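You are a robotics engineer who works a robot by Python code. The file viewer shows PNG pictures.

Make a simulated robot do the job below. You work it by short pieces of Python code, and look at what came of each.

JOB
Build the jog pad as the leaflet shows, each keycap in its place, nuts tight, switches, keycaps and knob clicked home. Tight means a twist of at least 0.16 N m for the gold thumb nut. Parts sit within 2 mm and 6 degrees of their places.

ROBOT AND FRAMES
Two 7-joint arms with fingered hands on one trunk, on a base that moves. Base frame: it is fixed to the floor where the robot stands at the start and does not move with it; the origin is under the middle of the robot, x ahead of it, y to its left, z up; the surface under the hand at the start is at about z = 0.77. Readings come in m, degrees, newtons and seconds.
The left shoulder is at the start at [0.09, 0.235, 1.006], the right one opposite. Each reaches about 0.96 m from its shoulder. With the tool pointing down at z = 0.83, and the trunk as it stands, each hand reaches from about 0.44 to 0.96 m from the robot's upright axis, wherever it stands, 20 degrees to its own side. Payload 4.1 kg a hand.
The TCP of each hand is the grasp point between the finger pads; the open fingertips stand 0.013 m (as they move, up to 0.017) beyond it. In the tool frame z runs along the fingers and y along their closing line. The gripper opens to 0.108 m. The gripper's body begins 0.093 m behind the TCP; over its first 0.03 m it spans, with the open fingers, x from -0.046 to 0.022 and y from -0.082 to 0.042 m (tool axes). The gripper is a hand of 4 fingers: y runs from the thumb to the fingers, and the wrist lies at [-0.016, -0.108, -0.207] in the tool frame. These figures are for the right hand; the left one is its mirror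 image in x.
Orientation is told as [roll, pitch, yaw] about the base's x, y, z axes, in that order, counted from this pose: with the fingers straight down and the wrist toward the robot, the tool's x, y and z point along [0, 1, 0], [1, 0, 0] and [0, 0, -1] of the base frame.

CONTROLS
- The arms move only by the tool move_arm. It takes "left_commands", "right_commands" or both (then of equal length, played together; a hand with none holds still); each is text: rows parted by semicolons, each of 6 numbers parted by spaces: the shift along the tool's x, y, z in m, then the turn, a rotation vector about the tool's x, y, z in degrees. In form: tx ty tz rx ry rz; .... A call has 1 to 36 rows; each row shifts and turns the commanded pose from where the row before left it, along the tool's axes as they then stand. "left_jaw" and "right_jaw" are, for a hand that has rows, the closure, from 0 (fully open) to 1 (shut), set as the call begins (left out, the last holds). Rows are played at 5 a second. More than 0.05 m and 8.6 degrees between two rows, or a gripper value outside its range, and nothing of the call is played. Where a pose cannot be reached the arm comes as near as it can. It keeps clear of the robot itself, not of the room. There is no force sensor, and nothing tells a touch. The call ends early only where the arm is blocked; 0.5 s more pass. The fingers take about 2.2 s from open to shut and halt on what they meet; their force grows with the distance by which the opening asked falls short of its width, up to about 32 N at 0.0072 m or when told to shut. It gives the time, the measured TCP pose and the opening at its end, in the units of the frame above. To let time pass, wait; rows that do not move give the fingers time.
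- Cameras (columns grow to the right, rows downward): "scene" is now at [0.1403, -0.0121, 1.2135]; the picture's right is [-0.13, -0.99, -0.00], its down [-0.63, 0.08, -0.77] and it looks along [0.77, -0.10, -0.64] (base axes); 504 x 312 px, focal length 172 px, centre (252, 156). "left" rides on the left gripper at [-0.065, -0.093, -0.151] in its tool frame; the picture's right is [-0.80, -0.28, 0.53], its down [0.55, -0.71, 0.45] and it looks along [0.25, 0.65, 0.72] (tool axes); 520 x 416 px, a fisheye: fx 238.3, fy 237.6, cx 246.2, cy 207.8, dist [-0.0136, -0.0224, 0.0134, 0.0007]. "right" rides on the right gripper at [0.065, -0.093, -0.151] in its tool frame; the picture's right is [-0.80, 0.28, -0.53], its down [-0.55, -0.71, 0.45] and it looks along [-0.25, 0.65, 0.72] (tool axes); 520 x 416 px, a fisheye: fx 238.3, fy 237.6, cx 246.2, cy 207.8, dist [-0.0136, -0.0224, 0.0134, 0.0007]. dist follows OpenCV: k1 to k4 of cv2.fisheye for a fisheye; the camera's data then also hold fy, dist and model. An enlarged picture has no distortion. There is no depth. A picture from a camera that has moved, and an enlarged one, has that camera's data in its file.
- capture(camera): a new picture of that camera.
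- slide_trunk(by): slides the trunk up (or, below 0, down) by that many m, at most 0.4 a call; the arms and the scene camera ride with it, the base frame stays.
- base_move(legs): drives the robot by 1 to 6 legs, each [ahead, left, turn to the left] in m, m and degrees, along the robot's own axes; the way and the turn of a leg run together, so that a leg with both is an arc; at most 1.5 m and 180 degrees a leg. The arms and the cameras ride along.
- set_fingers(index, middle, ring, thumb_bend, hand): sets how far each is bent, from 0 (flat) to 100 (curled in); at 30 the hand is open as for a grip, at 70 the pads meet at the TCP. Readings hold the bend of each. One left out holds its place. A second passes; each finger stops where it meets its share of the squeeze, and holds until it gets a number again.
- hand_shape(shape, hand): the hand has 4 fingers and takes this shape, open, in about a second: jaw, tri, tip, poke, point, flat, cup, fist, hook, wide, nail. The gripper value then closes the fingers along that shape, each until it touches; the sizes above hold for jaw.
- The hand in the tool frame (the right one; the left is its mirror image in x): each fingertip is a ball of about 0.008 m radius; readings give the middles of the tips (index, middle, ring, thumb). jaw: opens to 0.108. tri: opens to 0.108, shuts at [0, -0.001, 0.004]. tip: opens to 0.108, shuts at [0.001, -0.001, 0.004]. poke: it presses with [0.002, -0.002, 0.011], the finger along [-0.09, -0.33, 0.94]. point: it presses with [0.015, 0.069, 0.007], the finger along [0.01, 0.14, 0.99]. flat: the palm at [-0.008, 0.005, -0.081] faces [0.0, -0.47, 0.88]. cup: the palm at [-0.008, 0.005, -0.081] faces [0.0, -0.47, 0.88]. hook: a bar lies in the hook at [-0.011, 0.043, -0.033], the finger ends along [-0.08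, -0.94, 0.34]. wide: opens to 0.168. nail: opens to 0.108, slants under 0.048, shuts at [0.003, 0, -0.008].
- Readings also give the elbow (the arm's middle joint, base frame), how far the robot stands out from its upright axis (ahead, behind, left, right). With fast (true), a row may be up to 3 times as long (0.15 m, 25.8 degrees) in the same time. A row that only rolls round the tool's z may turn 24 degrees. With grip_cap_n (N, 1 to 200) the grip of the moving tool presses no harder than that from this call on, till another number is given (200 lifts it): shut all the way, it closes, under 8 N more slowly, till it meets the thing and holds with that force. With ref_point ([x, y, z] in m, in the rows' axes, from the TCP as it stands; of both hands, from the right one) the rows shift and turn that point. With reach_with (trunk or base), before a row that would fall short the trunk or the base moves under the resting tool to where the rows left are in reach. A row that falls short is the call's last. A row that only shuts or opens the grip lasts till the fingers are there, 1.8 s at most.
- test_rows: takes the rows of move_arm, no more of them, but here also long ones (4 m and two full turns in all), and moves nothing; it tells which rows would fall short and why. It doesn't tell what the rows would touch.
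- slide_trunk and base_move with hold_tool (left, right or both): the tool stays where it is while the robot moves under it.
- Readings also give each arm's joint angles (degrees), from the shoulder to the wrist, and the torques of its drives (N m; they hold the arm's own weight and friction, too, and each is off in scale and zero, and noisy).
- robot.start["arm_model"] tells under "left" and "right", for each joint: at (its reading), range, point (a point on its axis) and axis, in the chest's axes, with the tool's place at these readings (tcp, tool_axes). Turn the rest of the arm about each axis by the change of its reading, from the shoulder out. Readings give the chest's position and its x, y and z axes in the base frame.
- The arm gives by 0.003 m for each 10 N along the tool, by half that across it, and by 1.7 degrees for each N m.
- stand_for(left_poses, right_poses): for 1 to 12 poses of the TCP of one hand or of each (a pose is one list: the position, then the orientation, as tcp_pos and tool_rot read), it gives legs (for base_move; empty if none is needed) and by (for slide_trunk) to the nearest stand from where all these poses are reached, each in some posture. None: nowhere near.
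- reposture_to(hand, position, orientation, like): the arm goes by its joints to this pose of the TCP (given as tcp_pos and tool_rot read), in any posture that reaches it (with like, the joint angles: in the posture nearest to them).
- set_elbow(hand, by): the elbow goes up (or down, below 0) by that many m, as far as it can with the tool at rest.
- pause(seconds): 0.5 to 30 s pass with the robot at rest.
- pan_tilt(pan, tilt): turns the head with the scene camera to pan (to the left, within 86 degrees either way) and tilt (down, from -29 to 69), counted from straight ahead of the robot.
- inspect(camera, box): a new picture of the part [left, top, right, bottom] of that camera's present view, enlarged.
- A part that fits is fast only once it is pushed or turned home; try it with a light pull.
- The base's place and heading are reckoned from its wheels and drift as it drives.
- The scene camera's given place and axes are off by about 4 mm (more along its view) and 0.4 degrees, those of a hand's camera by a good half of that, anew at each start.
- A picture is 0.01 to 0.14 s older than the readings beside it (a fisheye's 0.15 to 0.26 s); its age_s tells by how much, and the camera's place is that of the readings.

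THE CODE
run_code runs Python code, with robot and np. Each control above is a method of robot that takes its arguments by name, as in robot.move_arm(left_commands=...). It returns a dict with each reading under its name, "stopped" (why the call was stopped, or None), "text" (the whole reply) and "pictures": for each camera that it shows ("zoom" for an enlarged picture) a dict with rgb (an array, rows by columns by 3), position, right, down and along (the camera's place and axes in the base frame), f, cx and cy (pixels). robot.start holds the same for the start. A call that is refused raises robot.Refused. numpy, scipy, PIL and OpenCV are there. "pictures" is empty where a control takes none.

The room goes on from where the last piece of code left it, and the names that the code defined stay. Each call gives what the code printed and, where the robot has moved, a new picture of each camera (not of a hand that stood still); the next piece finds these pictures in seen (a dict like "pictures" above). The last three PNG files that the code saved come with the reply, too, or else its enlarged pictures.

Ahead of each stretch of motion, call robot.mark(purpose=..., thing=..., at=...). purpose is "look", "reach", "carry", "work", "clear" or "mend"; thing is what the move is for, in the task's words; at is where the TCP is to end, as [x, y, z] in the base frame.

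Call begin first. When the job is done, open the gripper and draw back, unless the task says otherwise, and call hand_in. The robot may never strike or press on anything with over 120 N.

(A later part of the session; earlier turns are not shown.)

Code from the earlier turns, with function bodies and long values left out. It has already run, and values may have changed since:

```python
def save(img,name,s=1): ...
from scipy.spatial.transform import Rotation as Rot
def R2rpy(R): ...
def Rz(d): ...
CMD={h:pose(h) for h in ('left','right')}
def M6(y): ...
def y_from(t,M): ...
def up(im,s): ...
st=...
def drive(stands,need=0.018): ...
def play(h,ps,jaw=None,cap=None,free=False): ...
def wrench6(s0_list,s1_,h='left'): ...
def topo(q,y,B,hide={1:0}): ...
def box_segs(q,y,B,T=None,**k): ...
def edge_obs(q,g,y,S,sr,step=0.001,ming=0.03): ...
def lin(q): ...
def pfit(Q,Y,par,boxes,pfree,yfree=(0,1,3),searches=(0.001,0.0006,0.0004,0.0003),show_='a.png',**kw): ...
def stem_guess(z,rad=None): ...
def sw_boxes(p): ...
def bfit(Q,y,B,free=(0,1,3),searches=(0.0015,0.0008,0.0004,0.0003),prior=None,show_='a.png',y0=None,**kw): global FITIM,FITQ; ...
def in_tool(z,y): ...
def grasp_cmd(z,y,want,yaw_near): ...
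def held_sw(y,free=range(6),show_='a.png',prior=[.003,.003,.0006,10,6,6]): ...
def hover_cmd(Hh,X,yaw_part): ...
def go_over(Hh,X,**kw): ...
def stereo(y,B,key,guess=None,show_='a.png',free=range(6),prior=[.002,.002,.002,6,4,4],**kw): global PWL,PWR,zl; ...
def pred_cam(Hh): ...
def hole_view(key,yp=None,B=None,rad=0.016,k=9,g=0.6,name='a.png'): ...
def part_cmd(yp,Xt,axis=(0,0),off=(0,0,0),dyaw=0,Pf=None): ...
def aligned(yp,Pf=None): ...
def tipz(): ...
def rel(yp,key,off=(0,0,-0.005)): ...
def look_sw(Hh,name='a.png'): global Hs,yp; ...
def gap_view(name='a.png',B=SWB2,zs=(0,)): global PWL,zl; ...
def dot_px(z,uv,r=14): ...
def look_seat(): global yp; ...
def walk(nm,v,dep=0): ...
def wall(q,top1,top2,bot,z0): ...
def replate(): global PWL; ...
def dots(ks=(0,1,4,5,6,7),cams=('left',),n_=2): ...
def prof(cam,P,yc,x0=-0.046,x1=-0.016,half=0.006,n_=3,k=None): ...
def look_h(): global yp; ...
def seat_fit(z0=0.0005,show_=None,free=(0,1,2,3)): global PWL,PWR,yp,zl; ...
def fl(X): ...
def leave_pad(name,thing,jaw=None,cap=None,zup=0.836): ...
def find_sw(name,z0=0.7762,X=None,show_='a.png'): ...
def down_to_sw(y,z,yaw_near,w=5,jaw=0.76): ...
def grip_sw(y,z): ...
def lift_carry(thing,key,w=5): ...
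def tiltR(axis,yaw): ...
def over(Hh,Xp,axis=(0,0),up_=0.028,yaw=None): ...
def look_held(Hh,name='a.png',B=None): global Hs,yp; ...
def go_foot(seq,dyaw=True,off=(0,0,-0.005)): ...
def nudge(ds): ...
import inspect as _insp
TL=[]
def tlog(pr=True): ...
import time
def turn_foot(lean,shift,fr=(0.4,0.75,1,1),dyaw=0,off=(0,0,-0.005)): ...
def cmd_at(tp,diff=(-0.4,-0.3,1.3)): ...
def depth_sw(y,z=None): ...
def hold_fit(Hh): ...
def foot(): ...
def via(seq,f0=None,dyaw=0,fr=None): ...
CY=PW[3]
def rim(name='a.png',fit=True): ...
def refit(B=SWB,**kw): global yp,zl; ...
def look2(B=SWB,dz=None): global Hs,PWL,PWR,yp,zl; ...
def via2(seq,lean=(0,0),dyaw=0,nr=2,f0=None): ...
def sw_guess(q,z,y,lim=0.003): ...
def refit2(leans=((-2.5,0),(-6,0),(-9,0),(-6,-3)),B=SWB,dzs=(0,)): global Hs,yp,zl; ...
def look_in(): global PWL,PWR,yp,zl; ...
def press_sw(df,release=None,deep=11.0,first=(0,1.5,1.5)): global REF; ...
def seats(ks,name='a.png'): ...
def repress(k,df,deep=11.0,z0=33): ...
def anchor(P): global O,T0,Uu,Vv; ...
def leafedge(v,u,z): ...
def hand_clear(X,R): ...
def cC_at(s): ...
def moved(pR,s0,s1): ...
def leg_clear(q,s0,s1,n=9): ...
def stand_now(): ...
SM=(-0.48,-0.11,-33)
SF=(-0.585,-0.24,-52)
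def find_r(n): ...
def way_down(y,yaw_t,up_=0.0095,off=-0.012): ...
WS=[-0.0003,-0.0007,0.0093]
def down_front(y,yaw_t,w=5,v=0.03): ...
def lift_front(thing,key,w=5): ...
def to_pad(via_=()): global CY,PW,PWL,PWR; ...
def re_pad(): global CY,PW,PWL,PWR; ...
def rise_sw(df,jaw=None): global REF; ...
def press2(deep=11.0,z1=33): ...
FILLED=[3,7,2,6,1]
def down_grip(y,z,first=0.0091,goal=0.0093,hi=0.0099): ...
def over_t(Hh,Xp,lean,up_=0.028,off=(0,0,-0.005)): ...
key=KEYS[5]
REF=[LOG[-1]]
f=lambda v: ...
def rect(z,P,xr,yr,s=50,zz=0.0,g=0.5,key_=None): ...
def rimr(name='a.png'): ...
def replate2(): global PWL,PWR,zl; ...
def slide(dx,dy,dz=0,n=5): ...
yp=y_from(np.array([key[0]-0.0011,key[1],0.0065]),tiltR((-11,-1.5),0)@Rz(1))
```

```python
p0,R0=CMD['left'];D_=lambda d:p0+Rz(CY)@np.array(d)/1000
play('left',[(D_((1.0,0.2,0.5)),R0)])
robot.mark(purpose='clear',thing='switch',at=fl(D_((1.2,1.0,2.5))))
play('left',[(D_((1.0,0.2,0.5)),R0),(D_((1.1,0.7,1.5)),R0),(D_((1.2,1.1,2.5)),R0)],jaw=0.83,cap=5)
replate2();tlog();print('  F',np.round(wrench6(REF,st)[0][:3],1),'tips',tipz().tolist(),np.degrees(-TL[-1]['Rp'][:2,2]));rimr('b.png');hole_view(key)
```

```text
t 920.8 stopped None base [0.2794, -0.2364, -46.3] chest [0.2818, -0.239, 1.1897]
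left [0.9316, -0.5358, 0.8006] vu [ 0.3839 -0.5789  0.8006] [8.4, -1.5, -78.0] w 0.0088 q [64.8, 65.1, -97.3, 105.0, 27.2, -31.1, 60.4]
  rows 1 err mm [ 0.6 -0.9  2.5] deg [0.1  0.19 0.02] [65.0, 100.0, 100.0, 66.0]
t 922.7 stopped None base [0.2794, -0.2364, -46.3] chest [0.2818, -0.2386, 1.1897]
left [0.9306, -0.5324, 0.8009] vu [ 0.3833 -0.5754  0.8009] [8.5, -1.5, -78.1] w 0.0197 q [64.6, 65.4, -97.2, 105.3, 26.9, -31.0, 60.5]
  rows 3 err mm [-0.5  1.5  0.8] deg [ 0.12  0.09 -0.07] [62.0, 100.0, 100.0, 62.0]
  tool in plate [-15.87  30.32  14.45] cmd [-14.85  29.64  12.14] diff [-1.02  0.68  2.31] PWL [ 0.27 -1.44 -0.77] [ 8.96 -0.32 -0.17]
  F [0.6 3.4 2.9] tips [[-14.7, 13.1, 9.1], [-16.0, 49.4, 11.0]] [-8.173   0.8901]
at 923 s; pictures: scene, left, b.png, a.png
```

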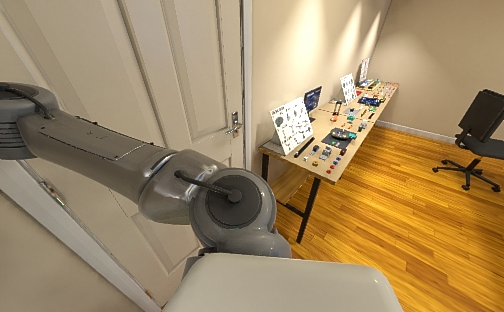

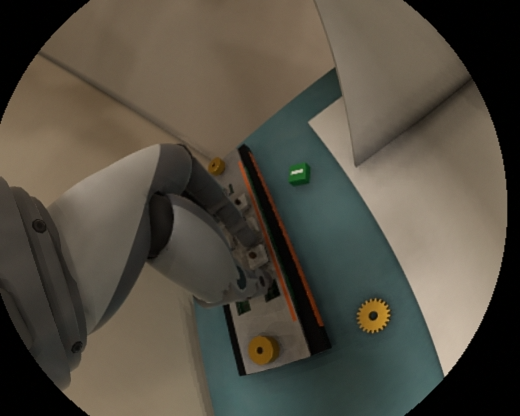

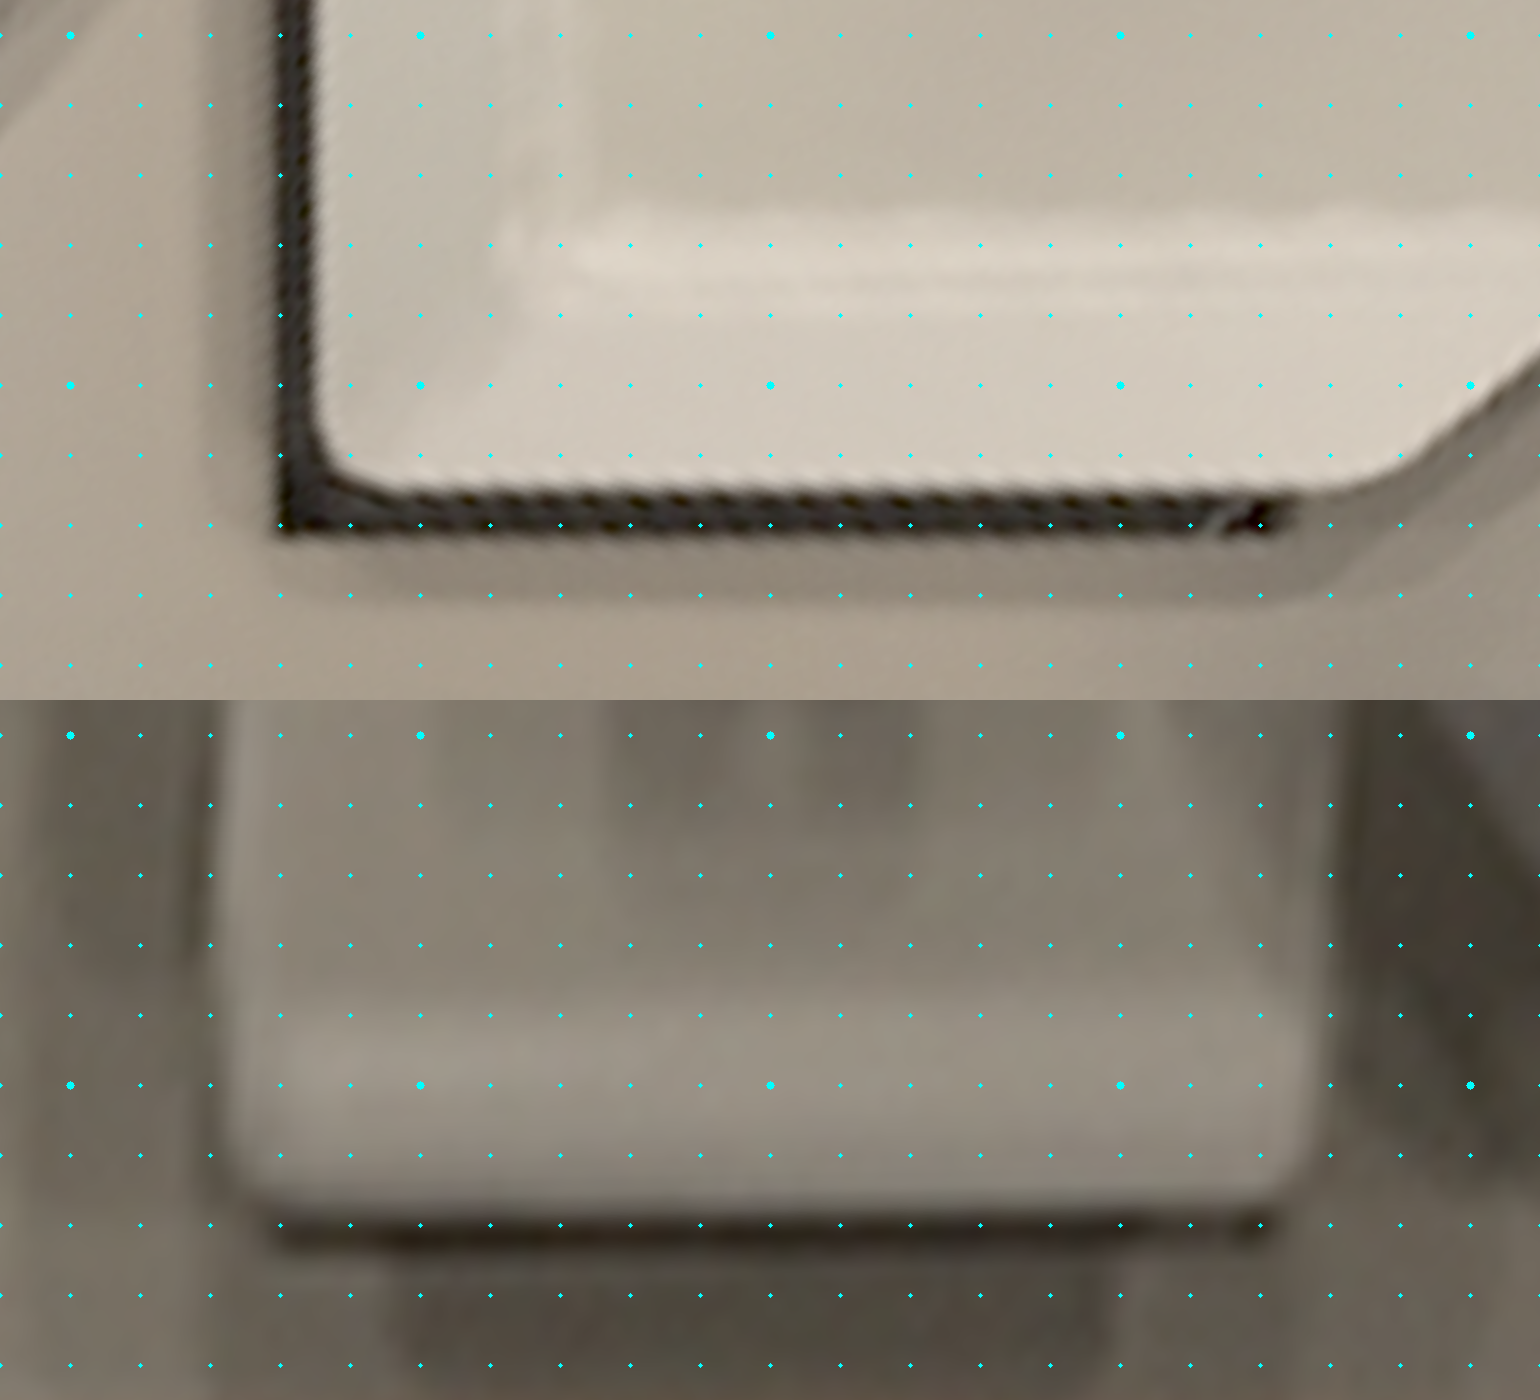

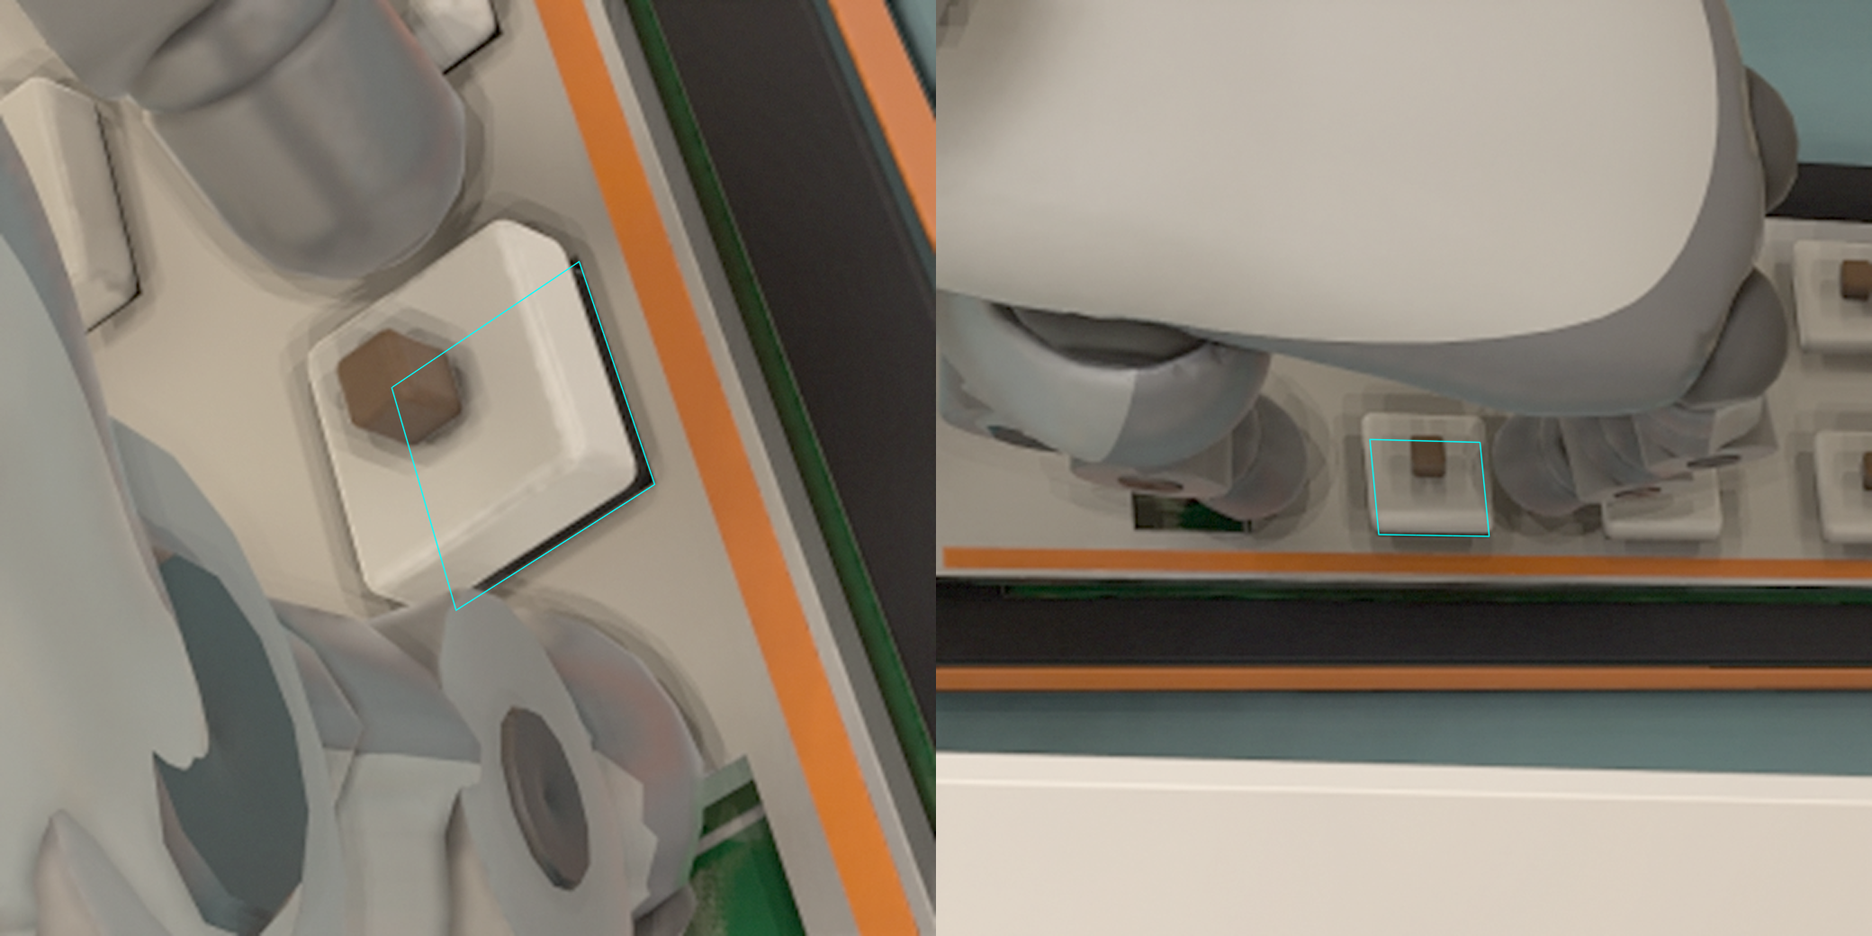

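```python
rise_sw((-0.6,-0.3,1.7),0.81)
look_in();print(np.round(wrench6(REF,st)[0][:3],1))
seats([5,6,1,2,7],'b.png')
```

```text
t 924.2 stopped None base [0.2794, -0.2365, -46.3] chest [0.2827, -0.2381, 1.1942]
left [0.9352, -0.5307, 0.8164] vu [ 0.3881 -0.5742  0.8164] [-0.1, -0.1, -80.8] w 0.0216 q [73.7, 66.7, -106.5, 103.0, 45.1, -18.4, 51.4]
  rows 5 err mm [ 1.6 -0.5 -0.9] deg [-0.11  0.08  0.  ] [61.0, 94.0, 96.0, 61.0]
  in hole [0.11 0.07 1.68] yaw 0.1 axis [0.1 0. ] (65, 65, 0.008) tips [[-12.7, 12.7, 27.7], [-10.8, 51.1, 29.2]]
  tool in plate [-11.13  32.02  32.32] cmd [-11.8  32.9  29.3] diff [ 0.67 -0.88  3.02] PWL [ 0.49  0.23 -2.69] [ 9.02 -0.42 -0.14]
[0. 0. 0.]
at 924 s; pictures: scene, left, a.png, b.png
```

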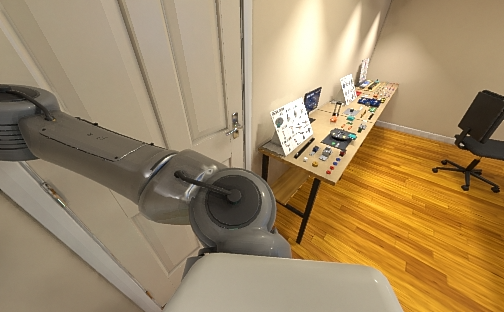

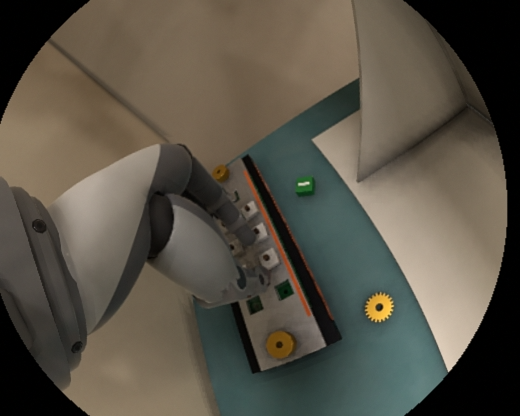

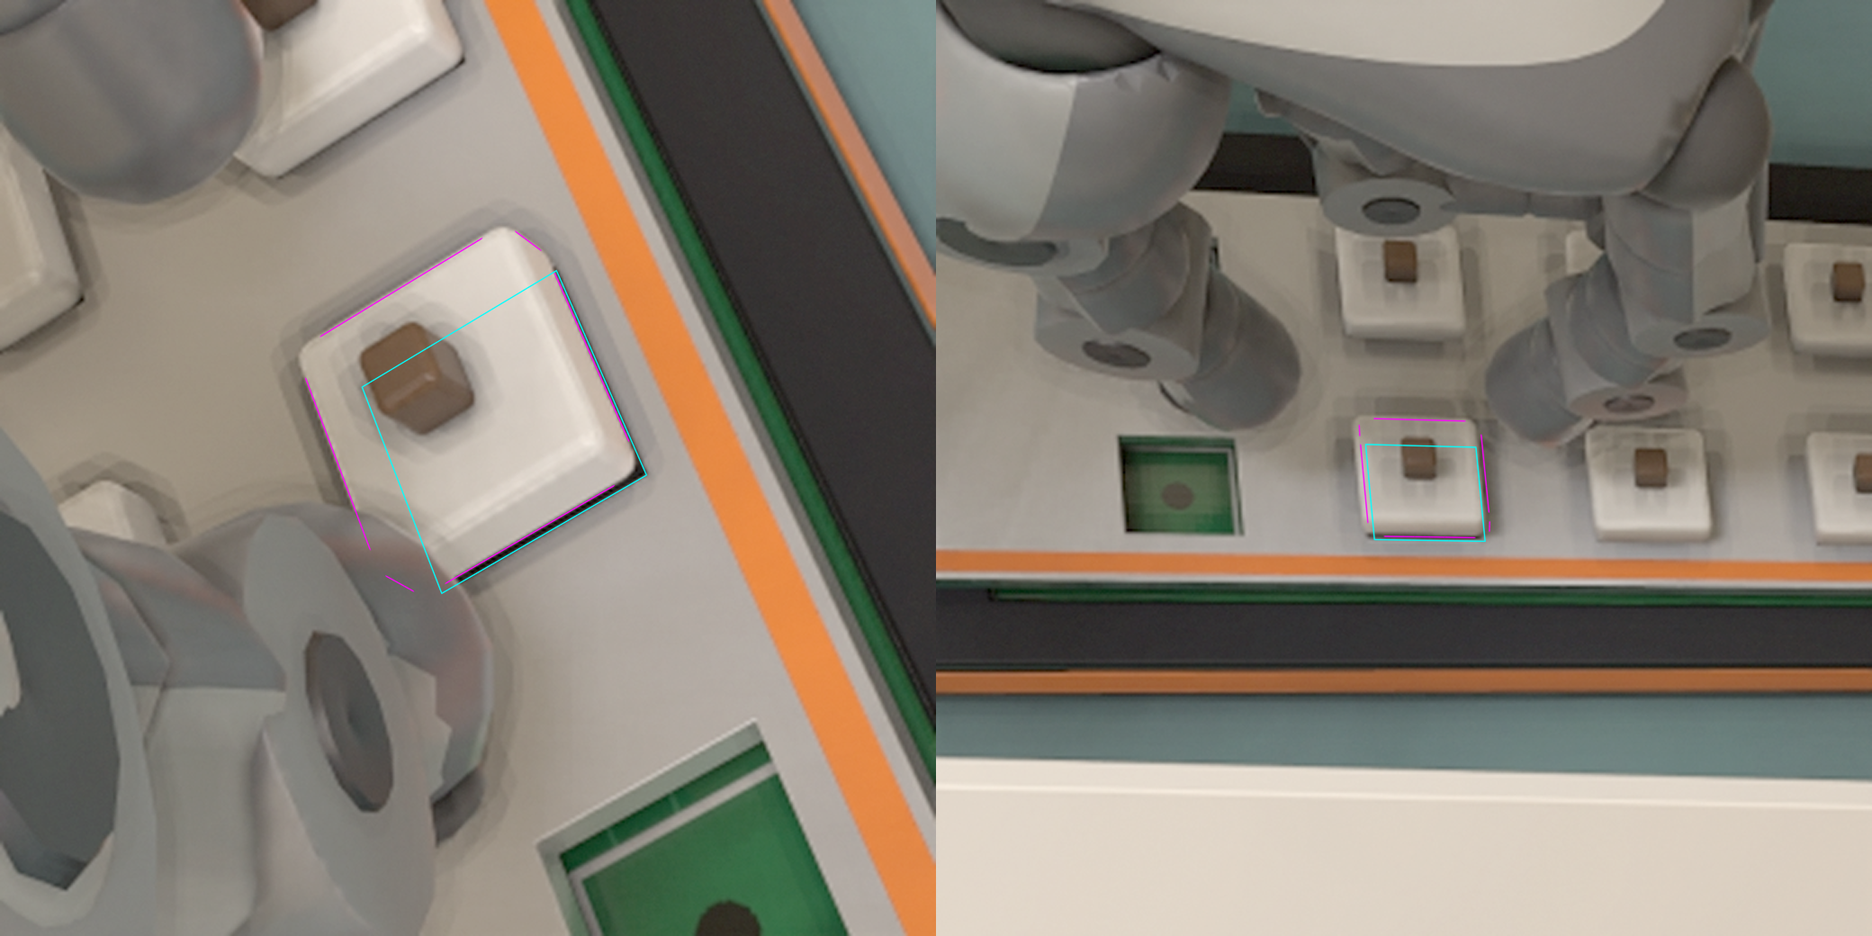

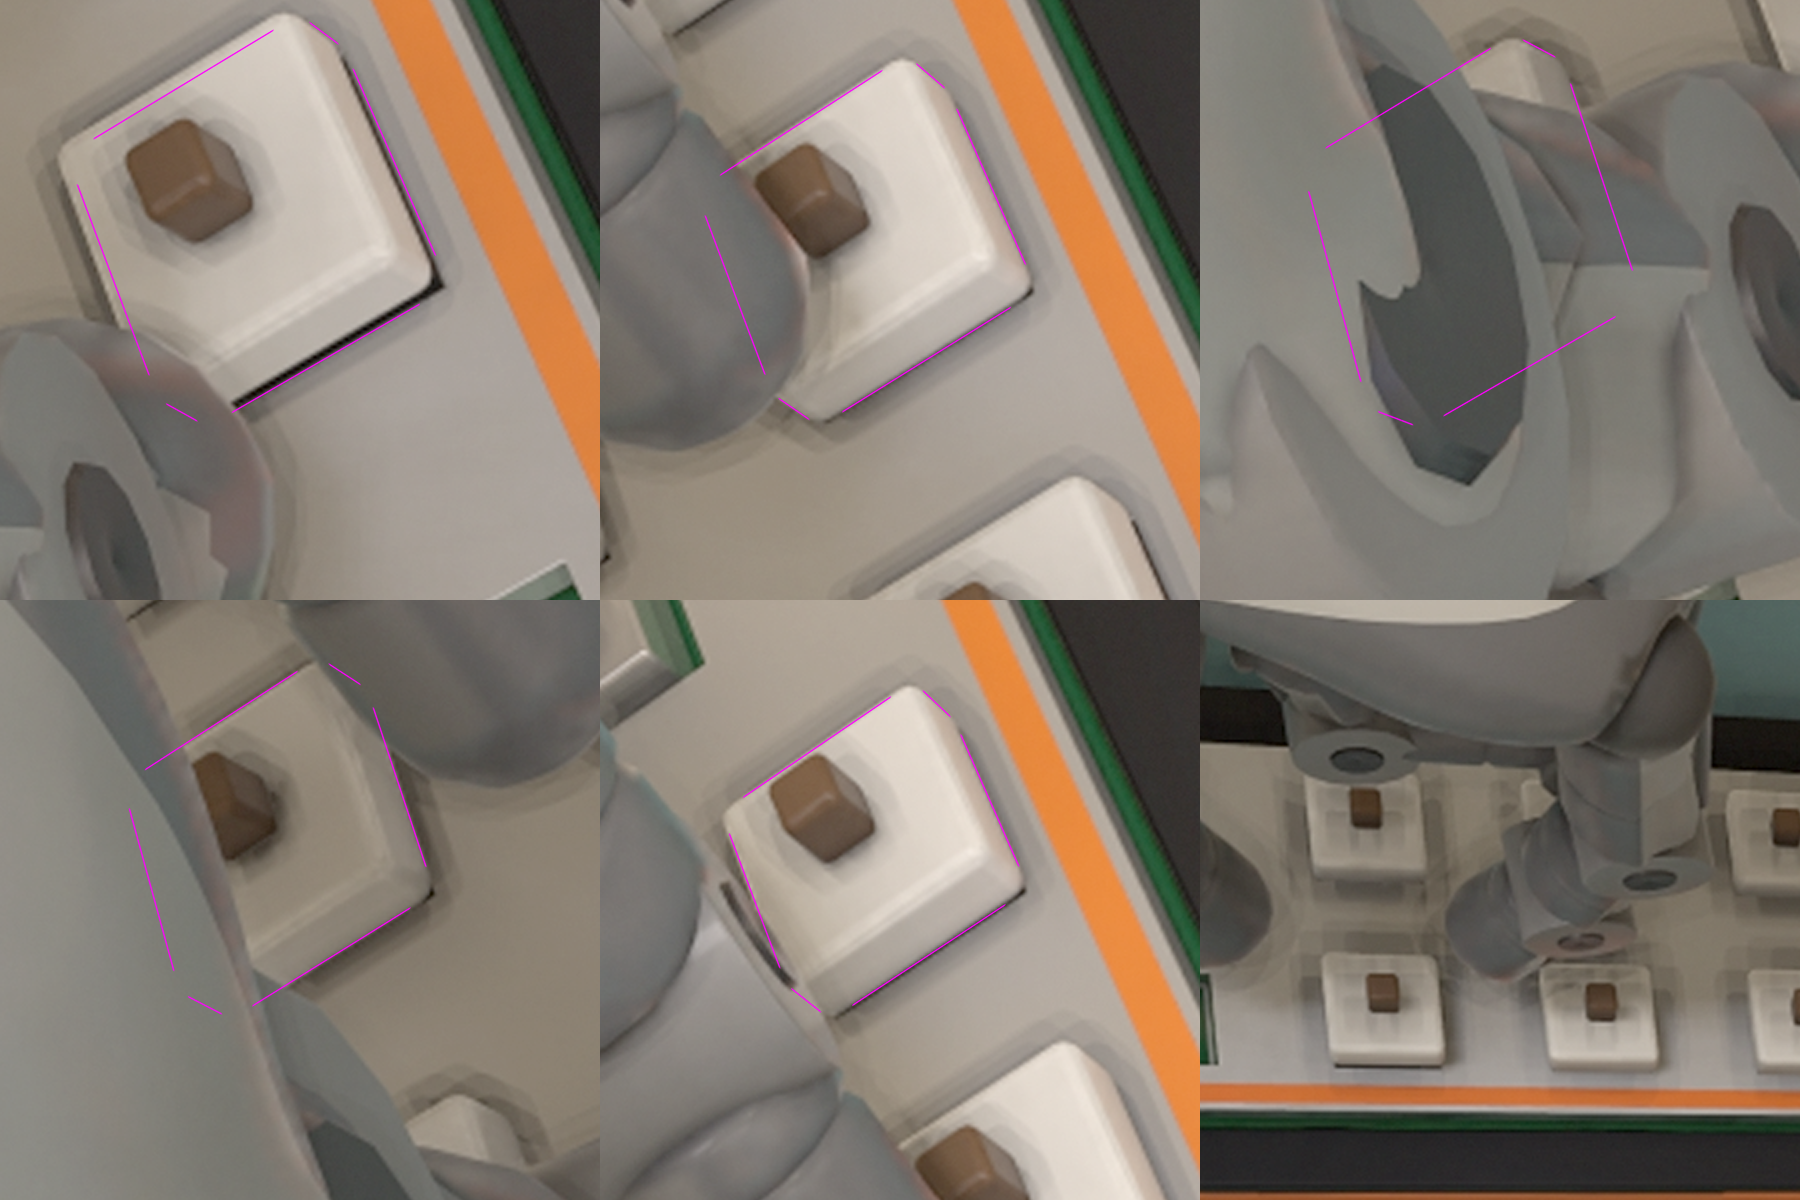

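```python
press2()
FILLED.append(5);seat_fit();seats([5,6,1,2,7])
```

```text
diff [ 0.67 -0.88  1.8 ]
t 927.3 stopped None base [0.2794, -0.2364, -46.3] chest [0.2828, -0.2382, 1.1942]
left [0.9327, -0.531, 0.8201] vu [ 0.3856 -0.5742  0.8201] [-0.1, -0.1, -80.8] w 0.0 q [73.5, 67.0, -106.0, 103.5, 45.3, -19.0, 51.1]
  rows 13 err mm [ 0.5 -1.1  0.9] deg [-0.11  0.08  0.  ] [70.0, 98.0, 100.0, 70.0]
  seat [0.26 0.17 0.61] [-89.7   0.    0. ] (72, 52, 0.033) tip [-14.8, 29.7, 29.6] F [1.  3.6 2.7]
at 933 s; pictures: scene, left, a.png
```

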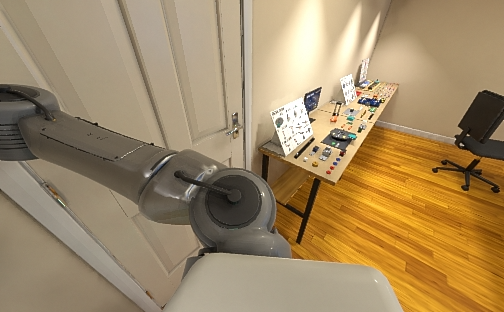

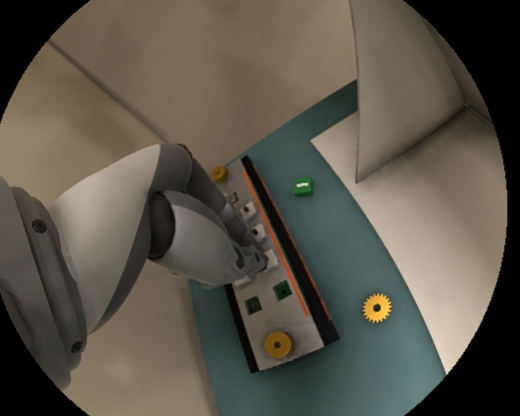

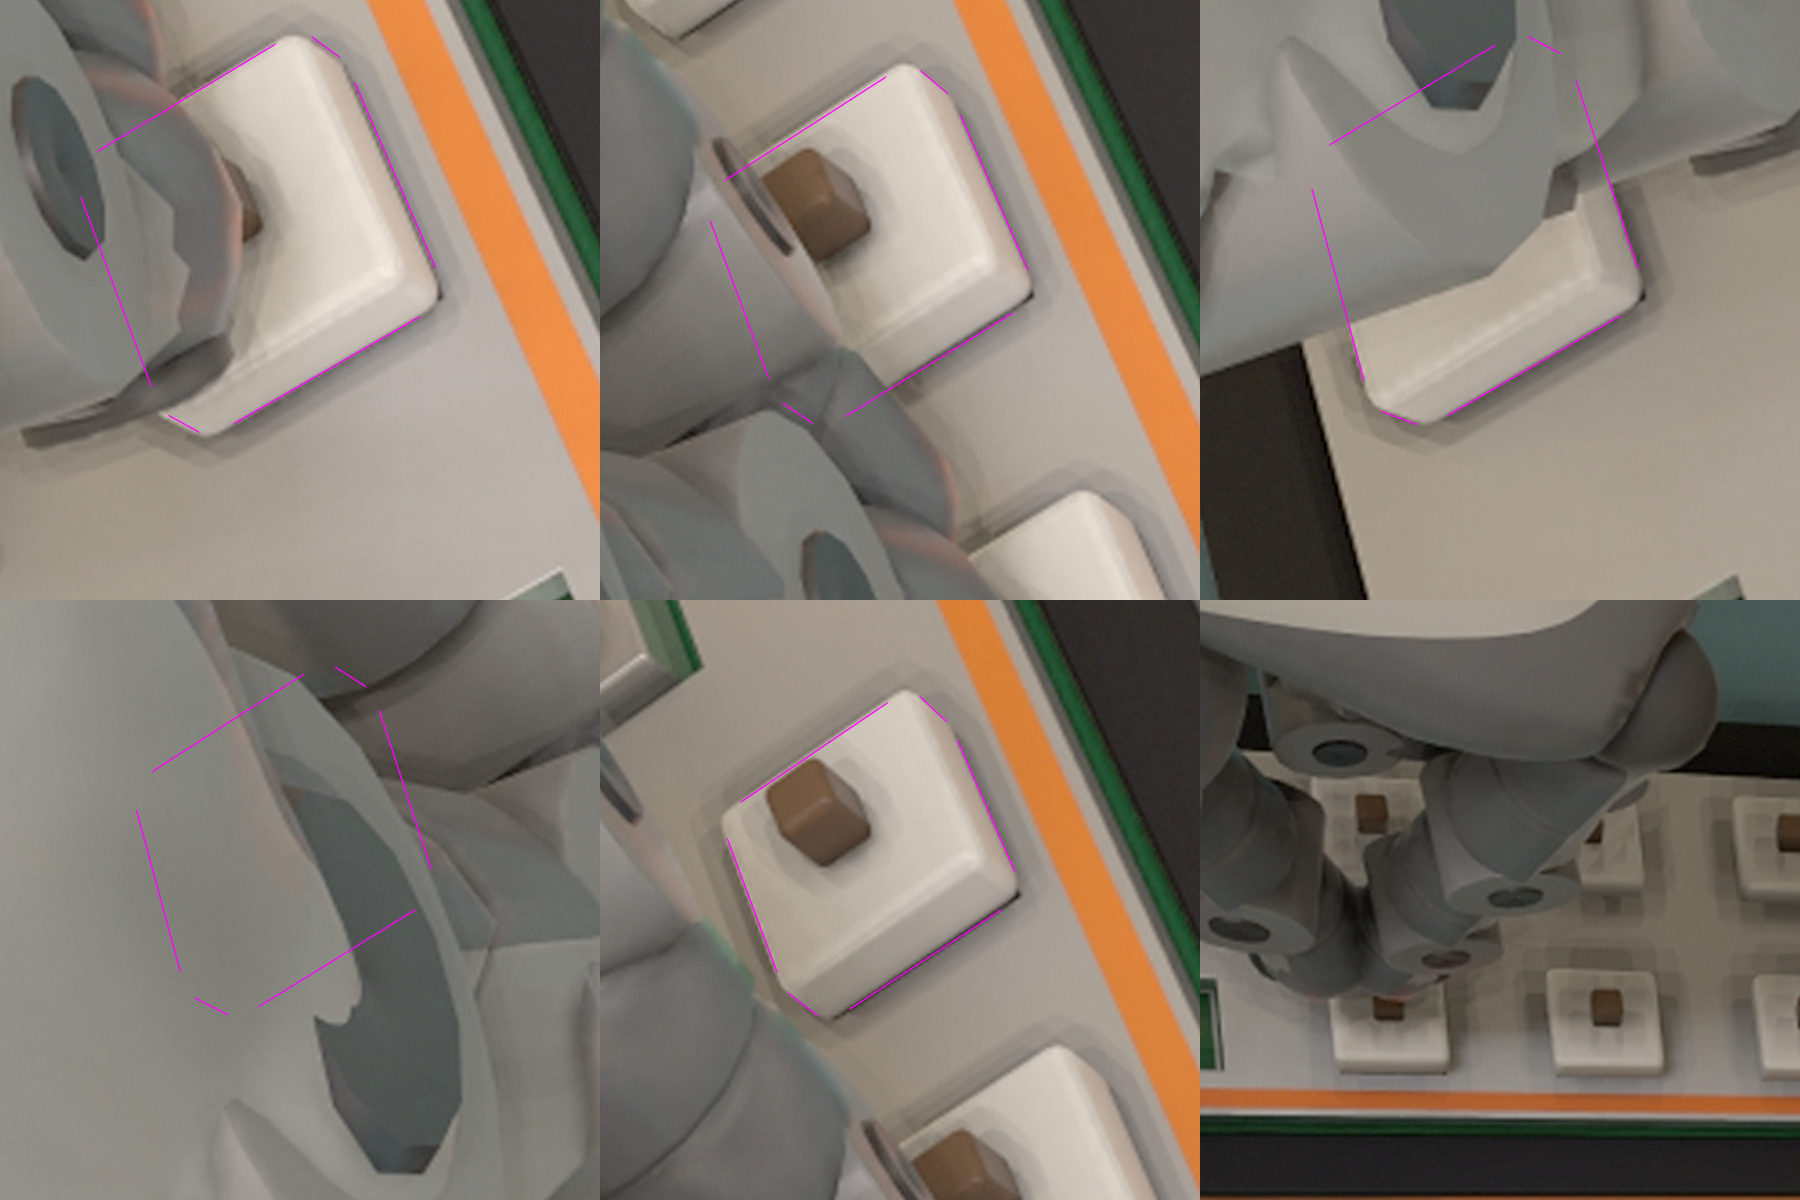

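```python
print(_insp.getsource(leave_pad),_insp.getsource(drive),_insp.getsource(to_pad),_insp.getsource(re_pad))
leave_pad('s7','switch',0.78,6); drive([SM,SF],need=0.022); time.sleep(0.8); ys=find_r('s7')
```

```text
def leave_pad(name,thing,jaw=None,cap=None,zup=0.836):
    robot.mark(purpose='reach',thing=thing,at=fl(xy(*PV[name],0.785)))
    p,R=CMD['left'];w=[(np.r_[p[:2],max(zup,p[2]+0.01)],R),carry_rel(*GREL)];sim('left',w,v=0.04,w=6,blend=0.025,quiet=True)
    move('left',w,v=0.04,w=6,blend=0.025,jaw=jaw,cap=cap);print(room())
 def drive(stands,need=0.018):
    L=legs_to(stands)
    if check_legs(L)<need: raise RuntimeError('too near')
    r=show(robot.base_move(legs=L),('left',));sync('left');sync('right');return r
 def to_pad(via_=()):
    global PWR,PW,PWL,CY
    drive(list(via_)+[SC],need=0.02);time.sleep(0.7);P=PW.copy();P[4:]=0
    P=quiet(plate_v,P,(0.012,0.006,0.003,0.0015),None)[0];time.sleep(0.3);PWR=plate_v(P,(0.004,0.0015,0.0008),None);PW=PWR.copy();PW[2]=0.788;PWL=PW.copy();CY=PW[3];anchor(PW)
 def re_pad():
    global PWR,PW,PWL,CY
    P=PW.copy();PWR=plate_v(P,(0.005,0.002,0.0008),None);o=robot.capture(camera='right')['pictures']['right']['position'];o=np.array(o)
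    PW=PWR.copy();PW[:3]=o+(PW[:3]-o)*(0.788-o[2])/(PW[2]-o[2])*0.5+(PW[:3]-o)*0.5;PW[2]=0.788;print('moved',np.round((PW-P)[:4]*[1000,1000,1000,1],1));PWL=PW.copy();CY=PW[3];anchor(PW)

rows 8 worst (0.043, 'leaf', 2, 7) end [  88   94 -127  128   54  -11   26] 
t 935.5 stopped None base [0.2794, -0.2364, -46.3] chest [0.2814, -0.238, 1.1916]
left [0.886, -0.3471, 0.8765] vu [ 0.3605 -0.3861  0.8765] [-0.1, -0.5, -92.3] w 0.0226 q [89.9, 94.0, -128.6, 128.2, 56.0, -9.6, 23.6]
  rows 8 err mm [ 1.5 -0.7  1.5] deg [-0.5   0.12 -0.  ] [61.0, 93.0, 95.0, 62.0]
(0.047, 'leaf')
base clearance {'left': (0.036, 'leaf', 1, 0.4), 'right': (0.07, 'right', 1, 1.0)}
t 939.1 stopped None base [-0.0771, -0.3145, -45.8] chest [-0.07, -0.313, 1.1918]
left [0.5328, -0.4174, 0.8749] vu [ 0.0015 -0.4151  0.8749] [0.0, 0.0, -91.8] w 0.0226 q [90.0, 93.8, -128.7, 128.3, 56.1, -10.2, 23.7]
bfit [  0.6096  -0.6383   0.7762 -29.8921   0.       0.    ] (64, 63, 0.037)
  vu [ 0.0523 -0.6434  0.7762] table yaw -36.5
at 939 s; pictures: scene, right, left, a.png
```

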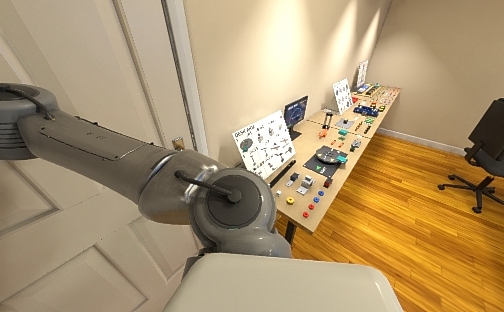

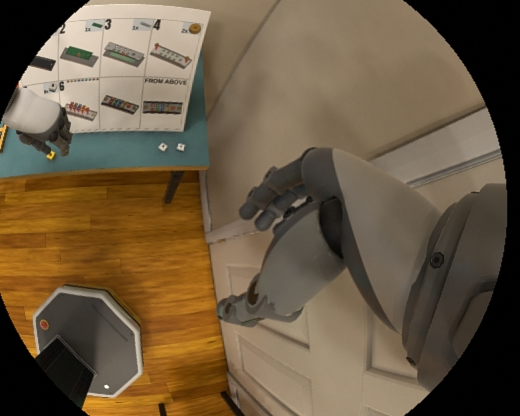

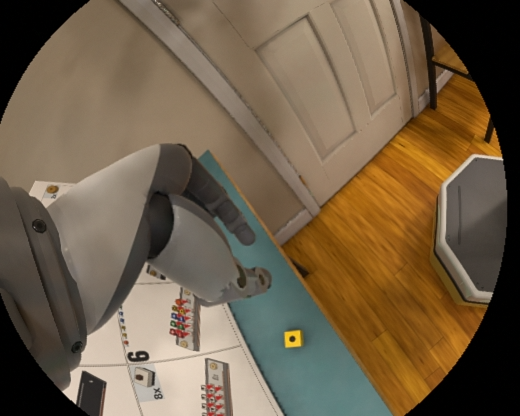

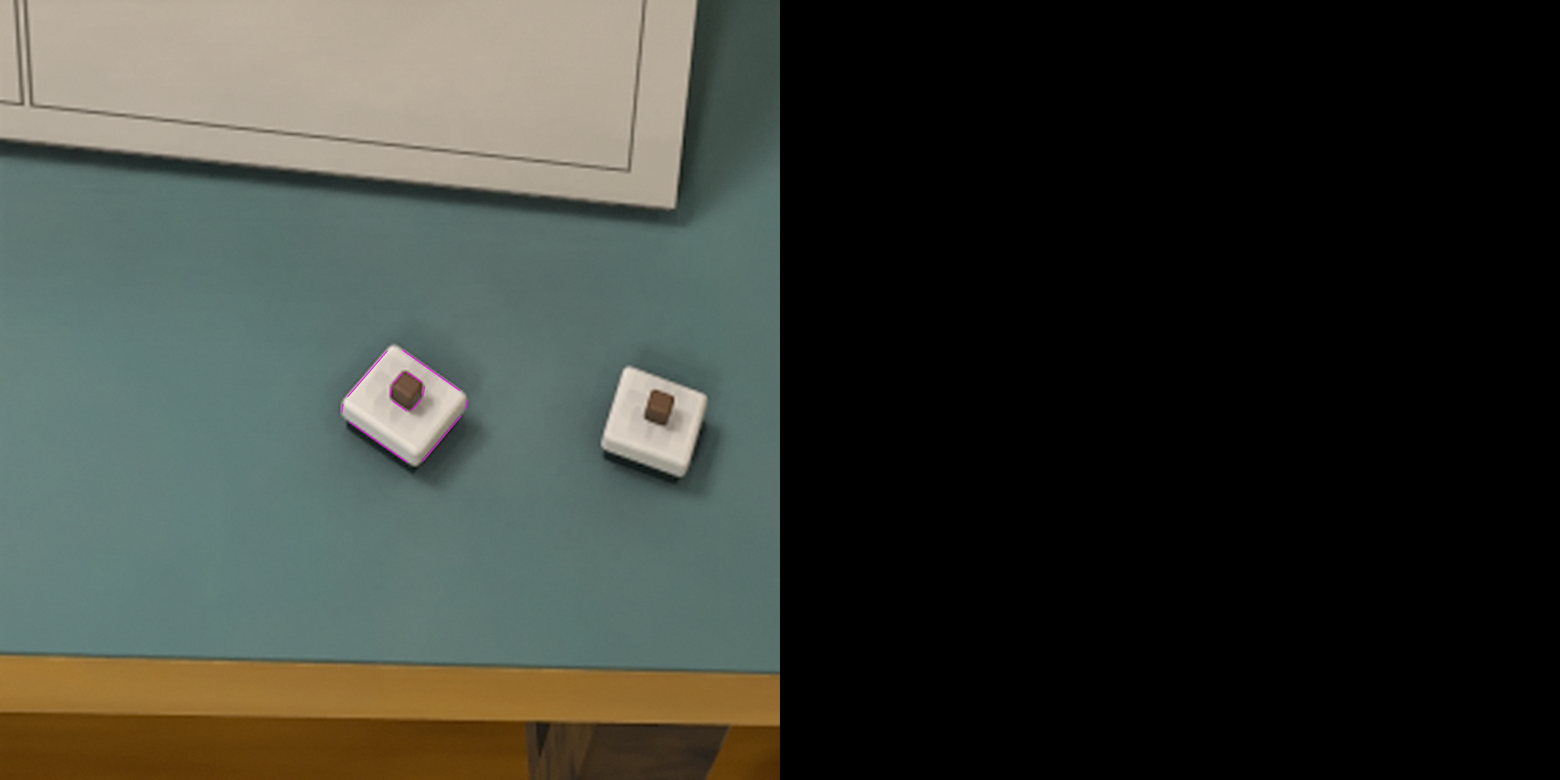

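```python
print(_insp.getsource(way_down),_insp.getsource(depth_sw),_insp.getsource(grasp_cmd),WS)
ys,z=down_front(ys,-126.5)
```

```text
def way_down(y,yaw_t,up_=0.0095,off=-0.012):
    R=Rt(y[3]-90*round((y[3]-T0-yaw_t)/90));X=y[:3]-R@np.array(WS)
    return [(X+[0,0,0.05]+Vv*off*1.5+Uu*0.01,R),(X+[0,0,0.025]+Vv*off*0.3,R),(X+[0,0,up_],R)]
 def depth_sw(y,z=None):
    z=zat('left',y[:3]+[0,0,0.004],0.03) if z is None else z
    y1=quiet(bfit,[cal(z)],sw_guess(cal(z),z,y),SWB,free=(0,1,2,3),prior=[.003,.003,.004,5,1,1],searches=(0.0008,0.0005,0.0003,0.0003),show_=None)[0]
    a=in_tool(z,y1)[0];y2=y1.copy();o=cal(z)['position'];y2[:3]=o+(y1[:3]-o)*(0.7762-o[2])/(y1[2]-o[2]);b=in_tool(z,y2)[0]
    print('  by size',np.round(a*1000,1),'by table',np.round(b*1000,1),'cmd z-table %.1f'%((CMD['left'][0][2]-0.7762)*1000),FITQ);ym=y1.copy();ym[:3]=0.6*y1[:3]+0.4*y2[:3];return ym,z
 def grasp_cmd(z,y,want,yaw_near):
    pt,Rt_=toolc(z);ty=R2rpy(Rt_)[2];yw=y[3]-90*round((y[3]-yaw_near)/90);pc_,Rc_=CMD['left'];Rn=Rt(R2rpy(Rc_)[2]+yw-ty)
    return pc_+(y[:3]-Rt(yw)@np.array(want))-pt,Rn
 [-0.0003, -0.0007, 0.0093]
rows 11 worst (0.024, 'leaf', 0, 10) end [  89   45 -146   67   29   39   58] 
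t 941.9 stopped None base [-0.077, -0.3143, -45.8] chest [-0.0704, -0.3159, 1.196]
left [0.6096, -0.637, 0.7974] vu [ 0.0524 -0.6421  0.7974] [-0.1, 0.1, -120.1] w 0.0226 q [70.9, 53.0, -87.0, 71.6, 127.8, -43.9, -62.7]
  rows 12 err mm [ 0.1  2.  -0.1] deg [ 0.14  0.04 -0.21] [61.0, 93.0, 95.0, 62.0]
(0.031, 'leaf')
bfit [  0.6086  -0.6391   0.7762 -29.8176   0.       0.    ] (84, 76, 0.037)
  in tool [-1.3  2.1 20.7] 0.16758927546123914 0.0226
at 942 s; pictures: scene, left, a.png
```

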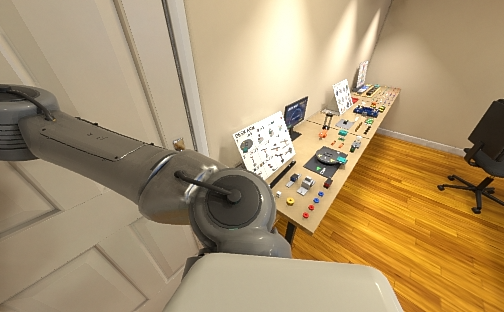

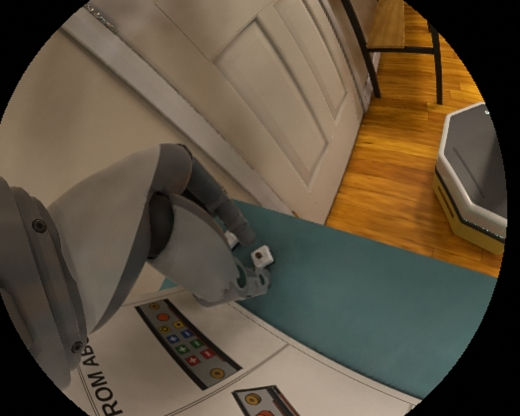

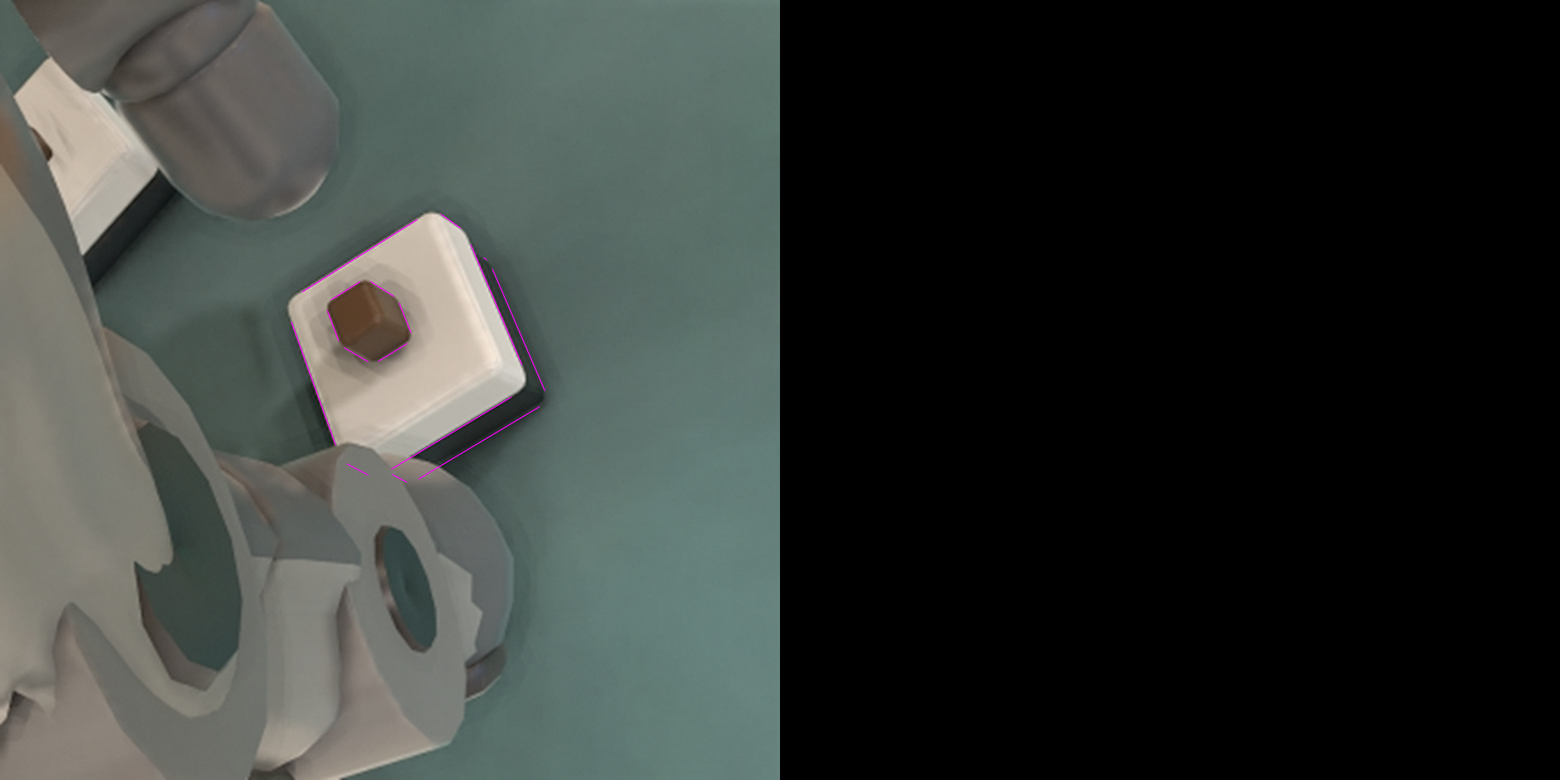

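```python
ys,z=depth_sw(ys,z);tg=grasp_cmd(z,ys,[WS[0],WS[1],0.0100],R2rpy(CMD['left'][1])[2]);p0,R0=CMD['left']
if np.degrees(Rot.from_matrix(tg[1]@R0.T).magnitude())<0.8: tg=(tg[0],R0)
play('left',[(p0+(tg[0]-p0)*s_,tg[1]) for s_ in (0.45,0.8,1,1)])
for i in range(3): y_,z=depth_sw(ys)
ys=y_;print(np.round(in_tool(z,ys)[0]*1000,2),in_tool(z,ys)[2]);save(up(z['rgb'],2),'a.png')
```

```text
by size [-1.   2.7 21.6] by table [-1.3  2.1 20.7] cmd z-table 21.3 (87, 83, 0.018)
t 942.8 stopped None base [-0.0769, -0.3143, -45.8] chest [-0.0703, -0.3159, 1.196]
left [0.6085, -0.6403, 0.7858] vu [ 0.0509 -0.6453  0.7858] [-0.1, 0.1, -120.0] w 0.0226 q [70.0, 51.9, -86.7, 70.6, 127.4, -43.6, -63.1]
  rows 4 err mm [ 1.3  1.  -0.4] deg [ 0.14  0.04 -0.11] [61.0, 93.0, 95.0, 62.0]
  by size [-0.6  0.2 10.9] by table [-0.9 -0.3 10.2] cmd z-table 10.0 (87, 81, 0.023)
  by size [-0.6  0.2 10.9] by table [-0.9 -0.3 10.2] cmd z-table 10.0 (87, 80, 0.024)
  by size [-0.6  0.2 10.9] by table [-0.9 -0.3 10.2] cmd z-table 10.0 (87, 81, 0.023)
[-0.75  0.01 10.62] 0.06457087894318647
at 943 s; pictures: scene, left, a.png
```

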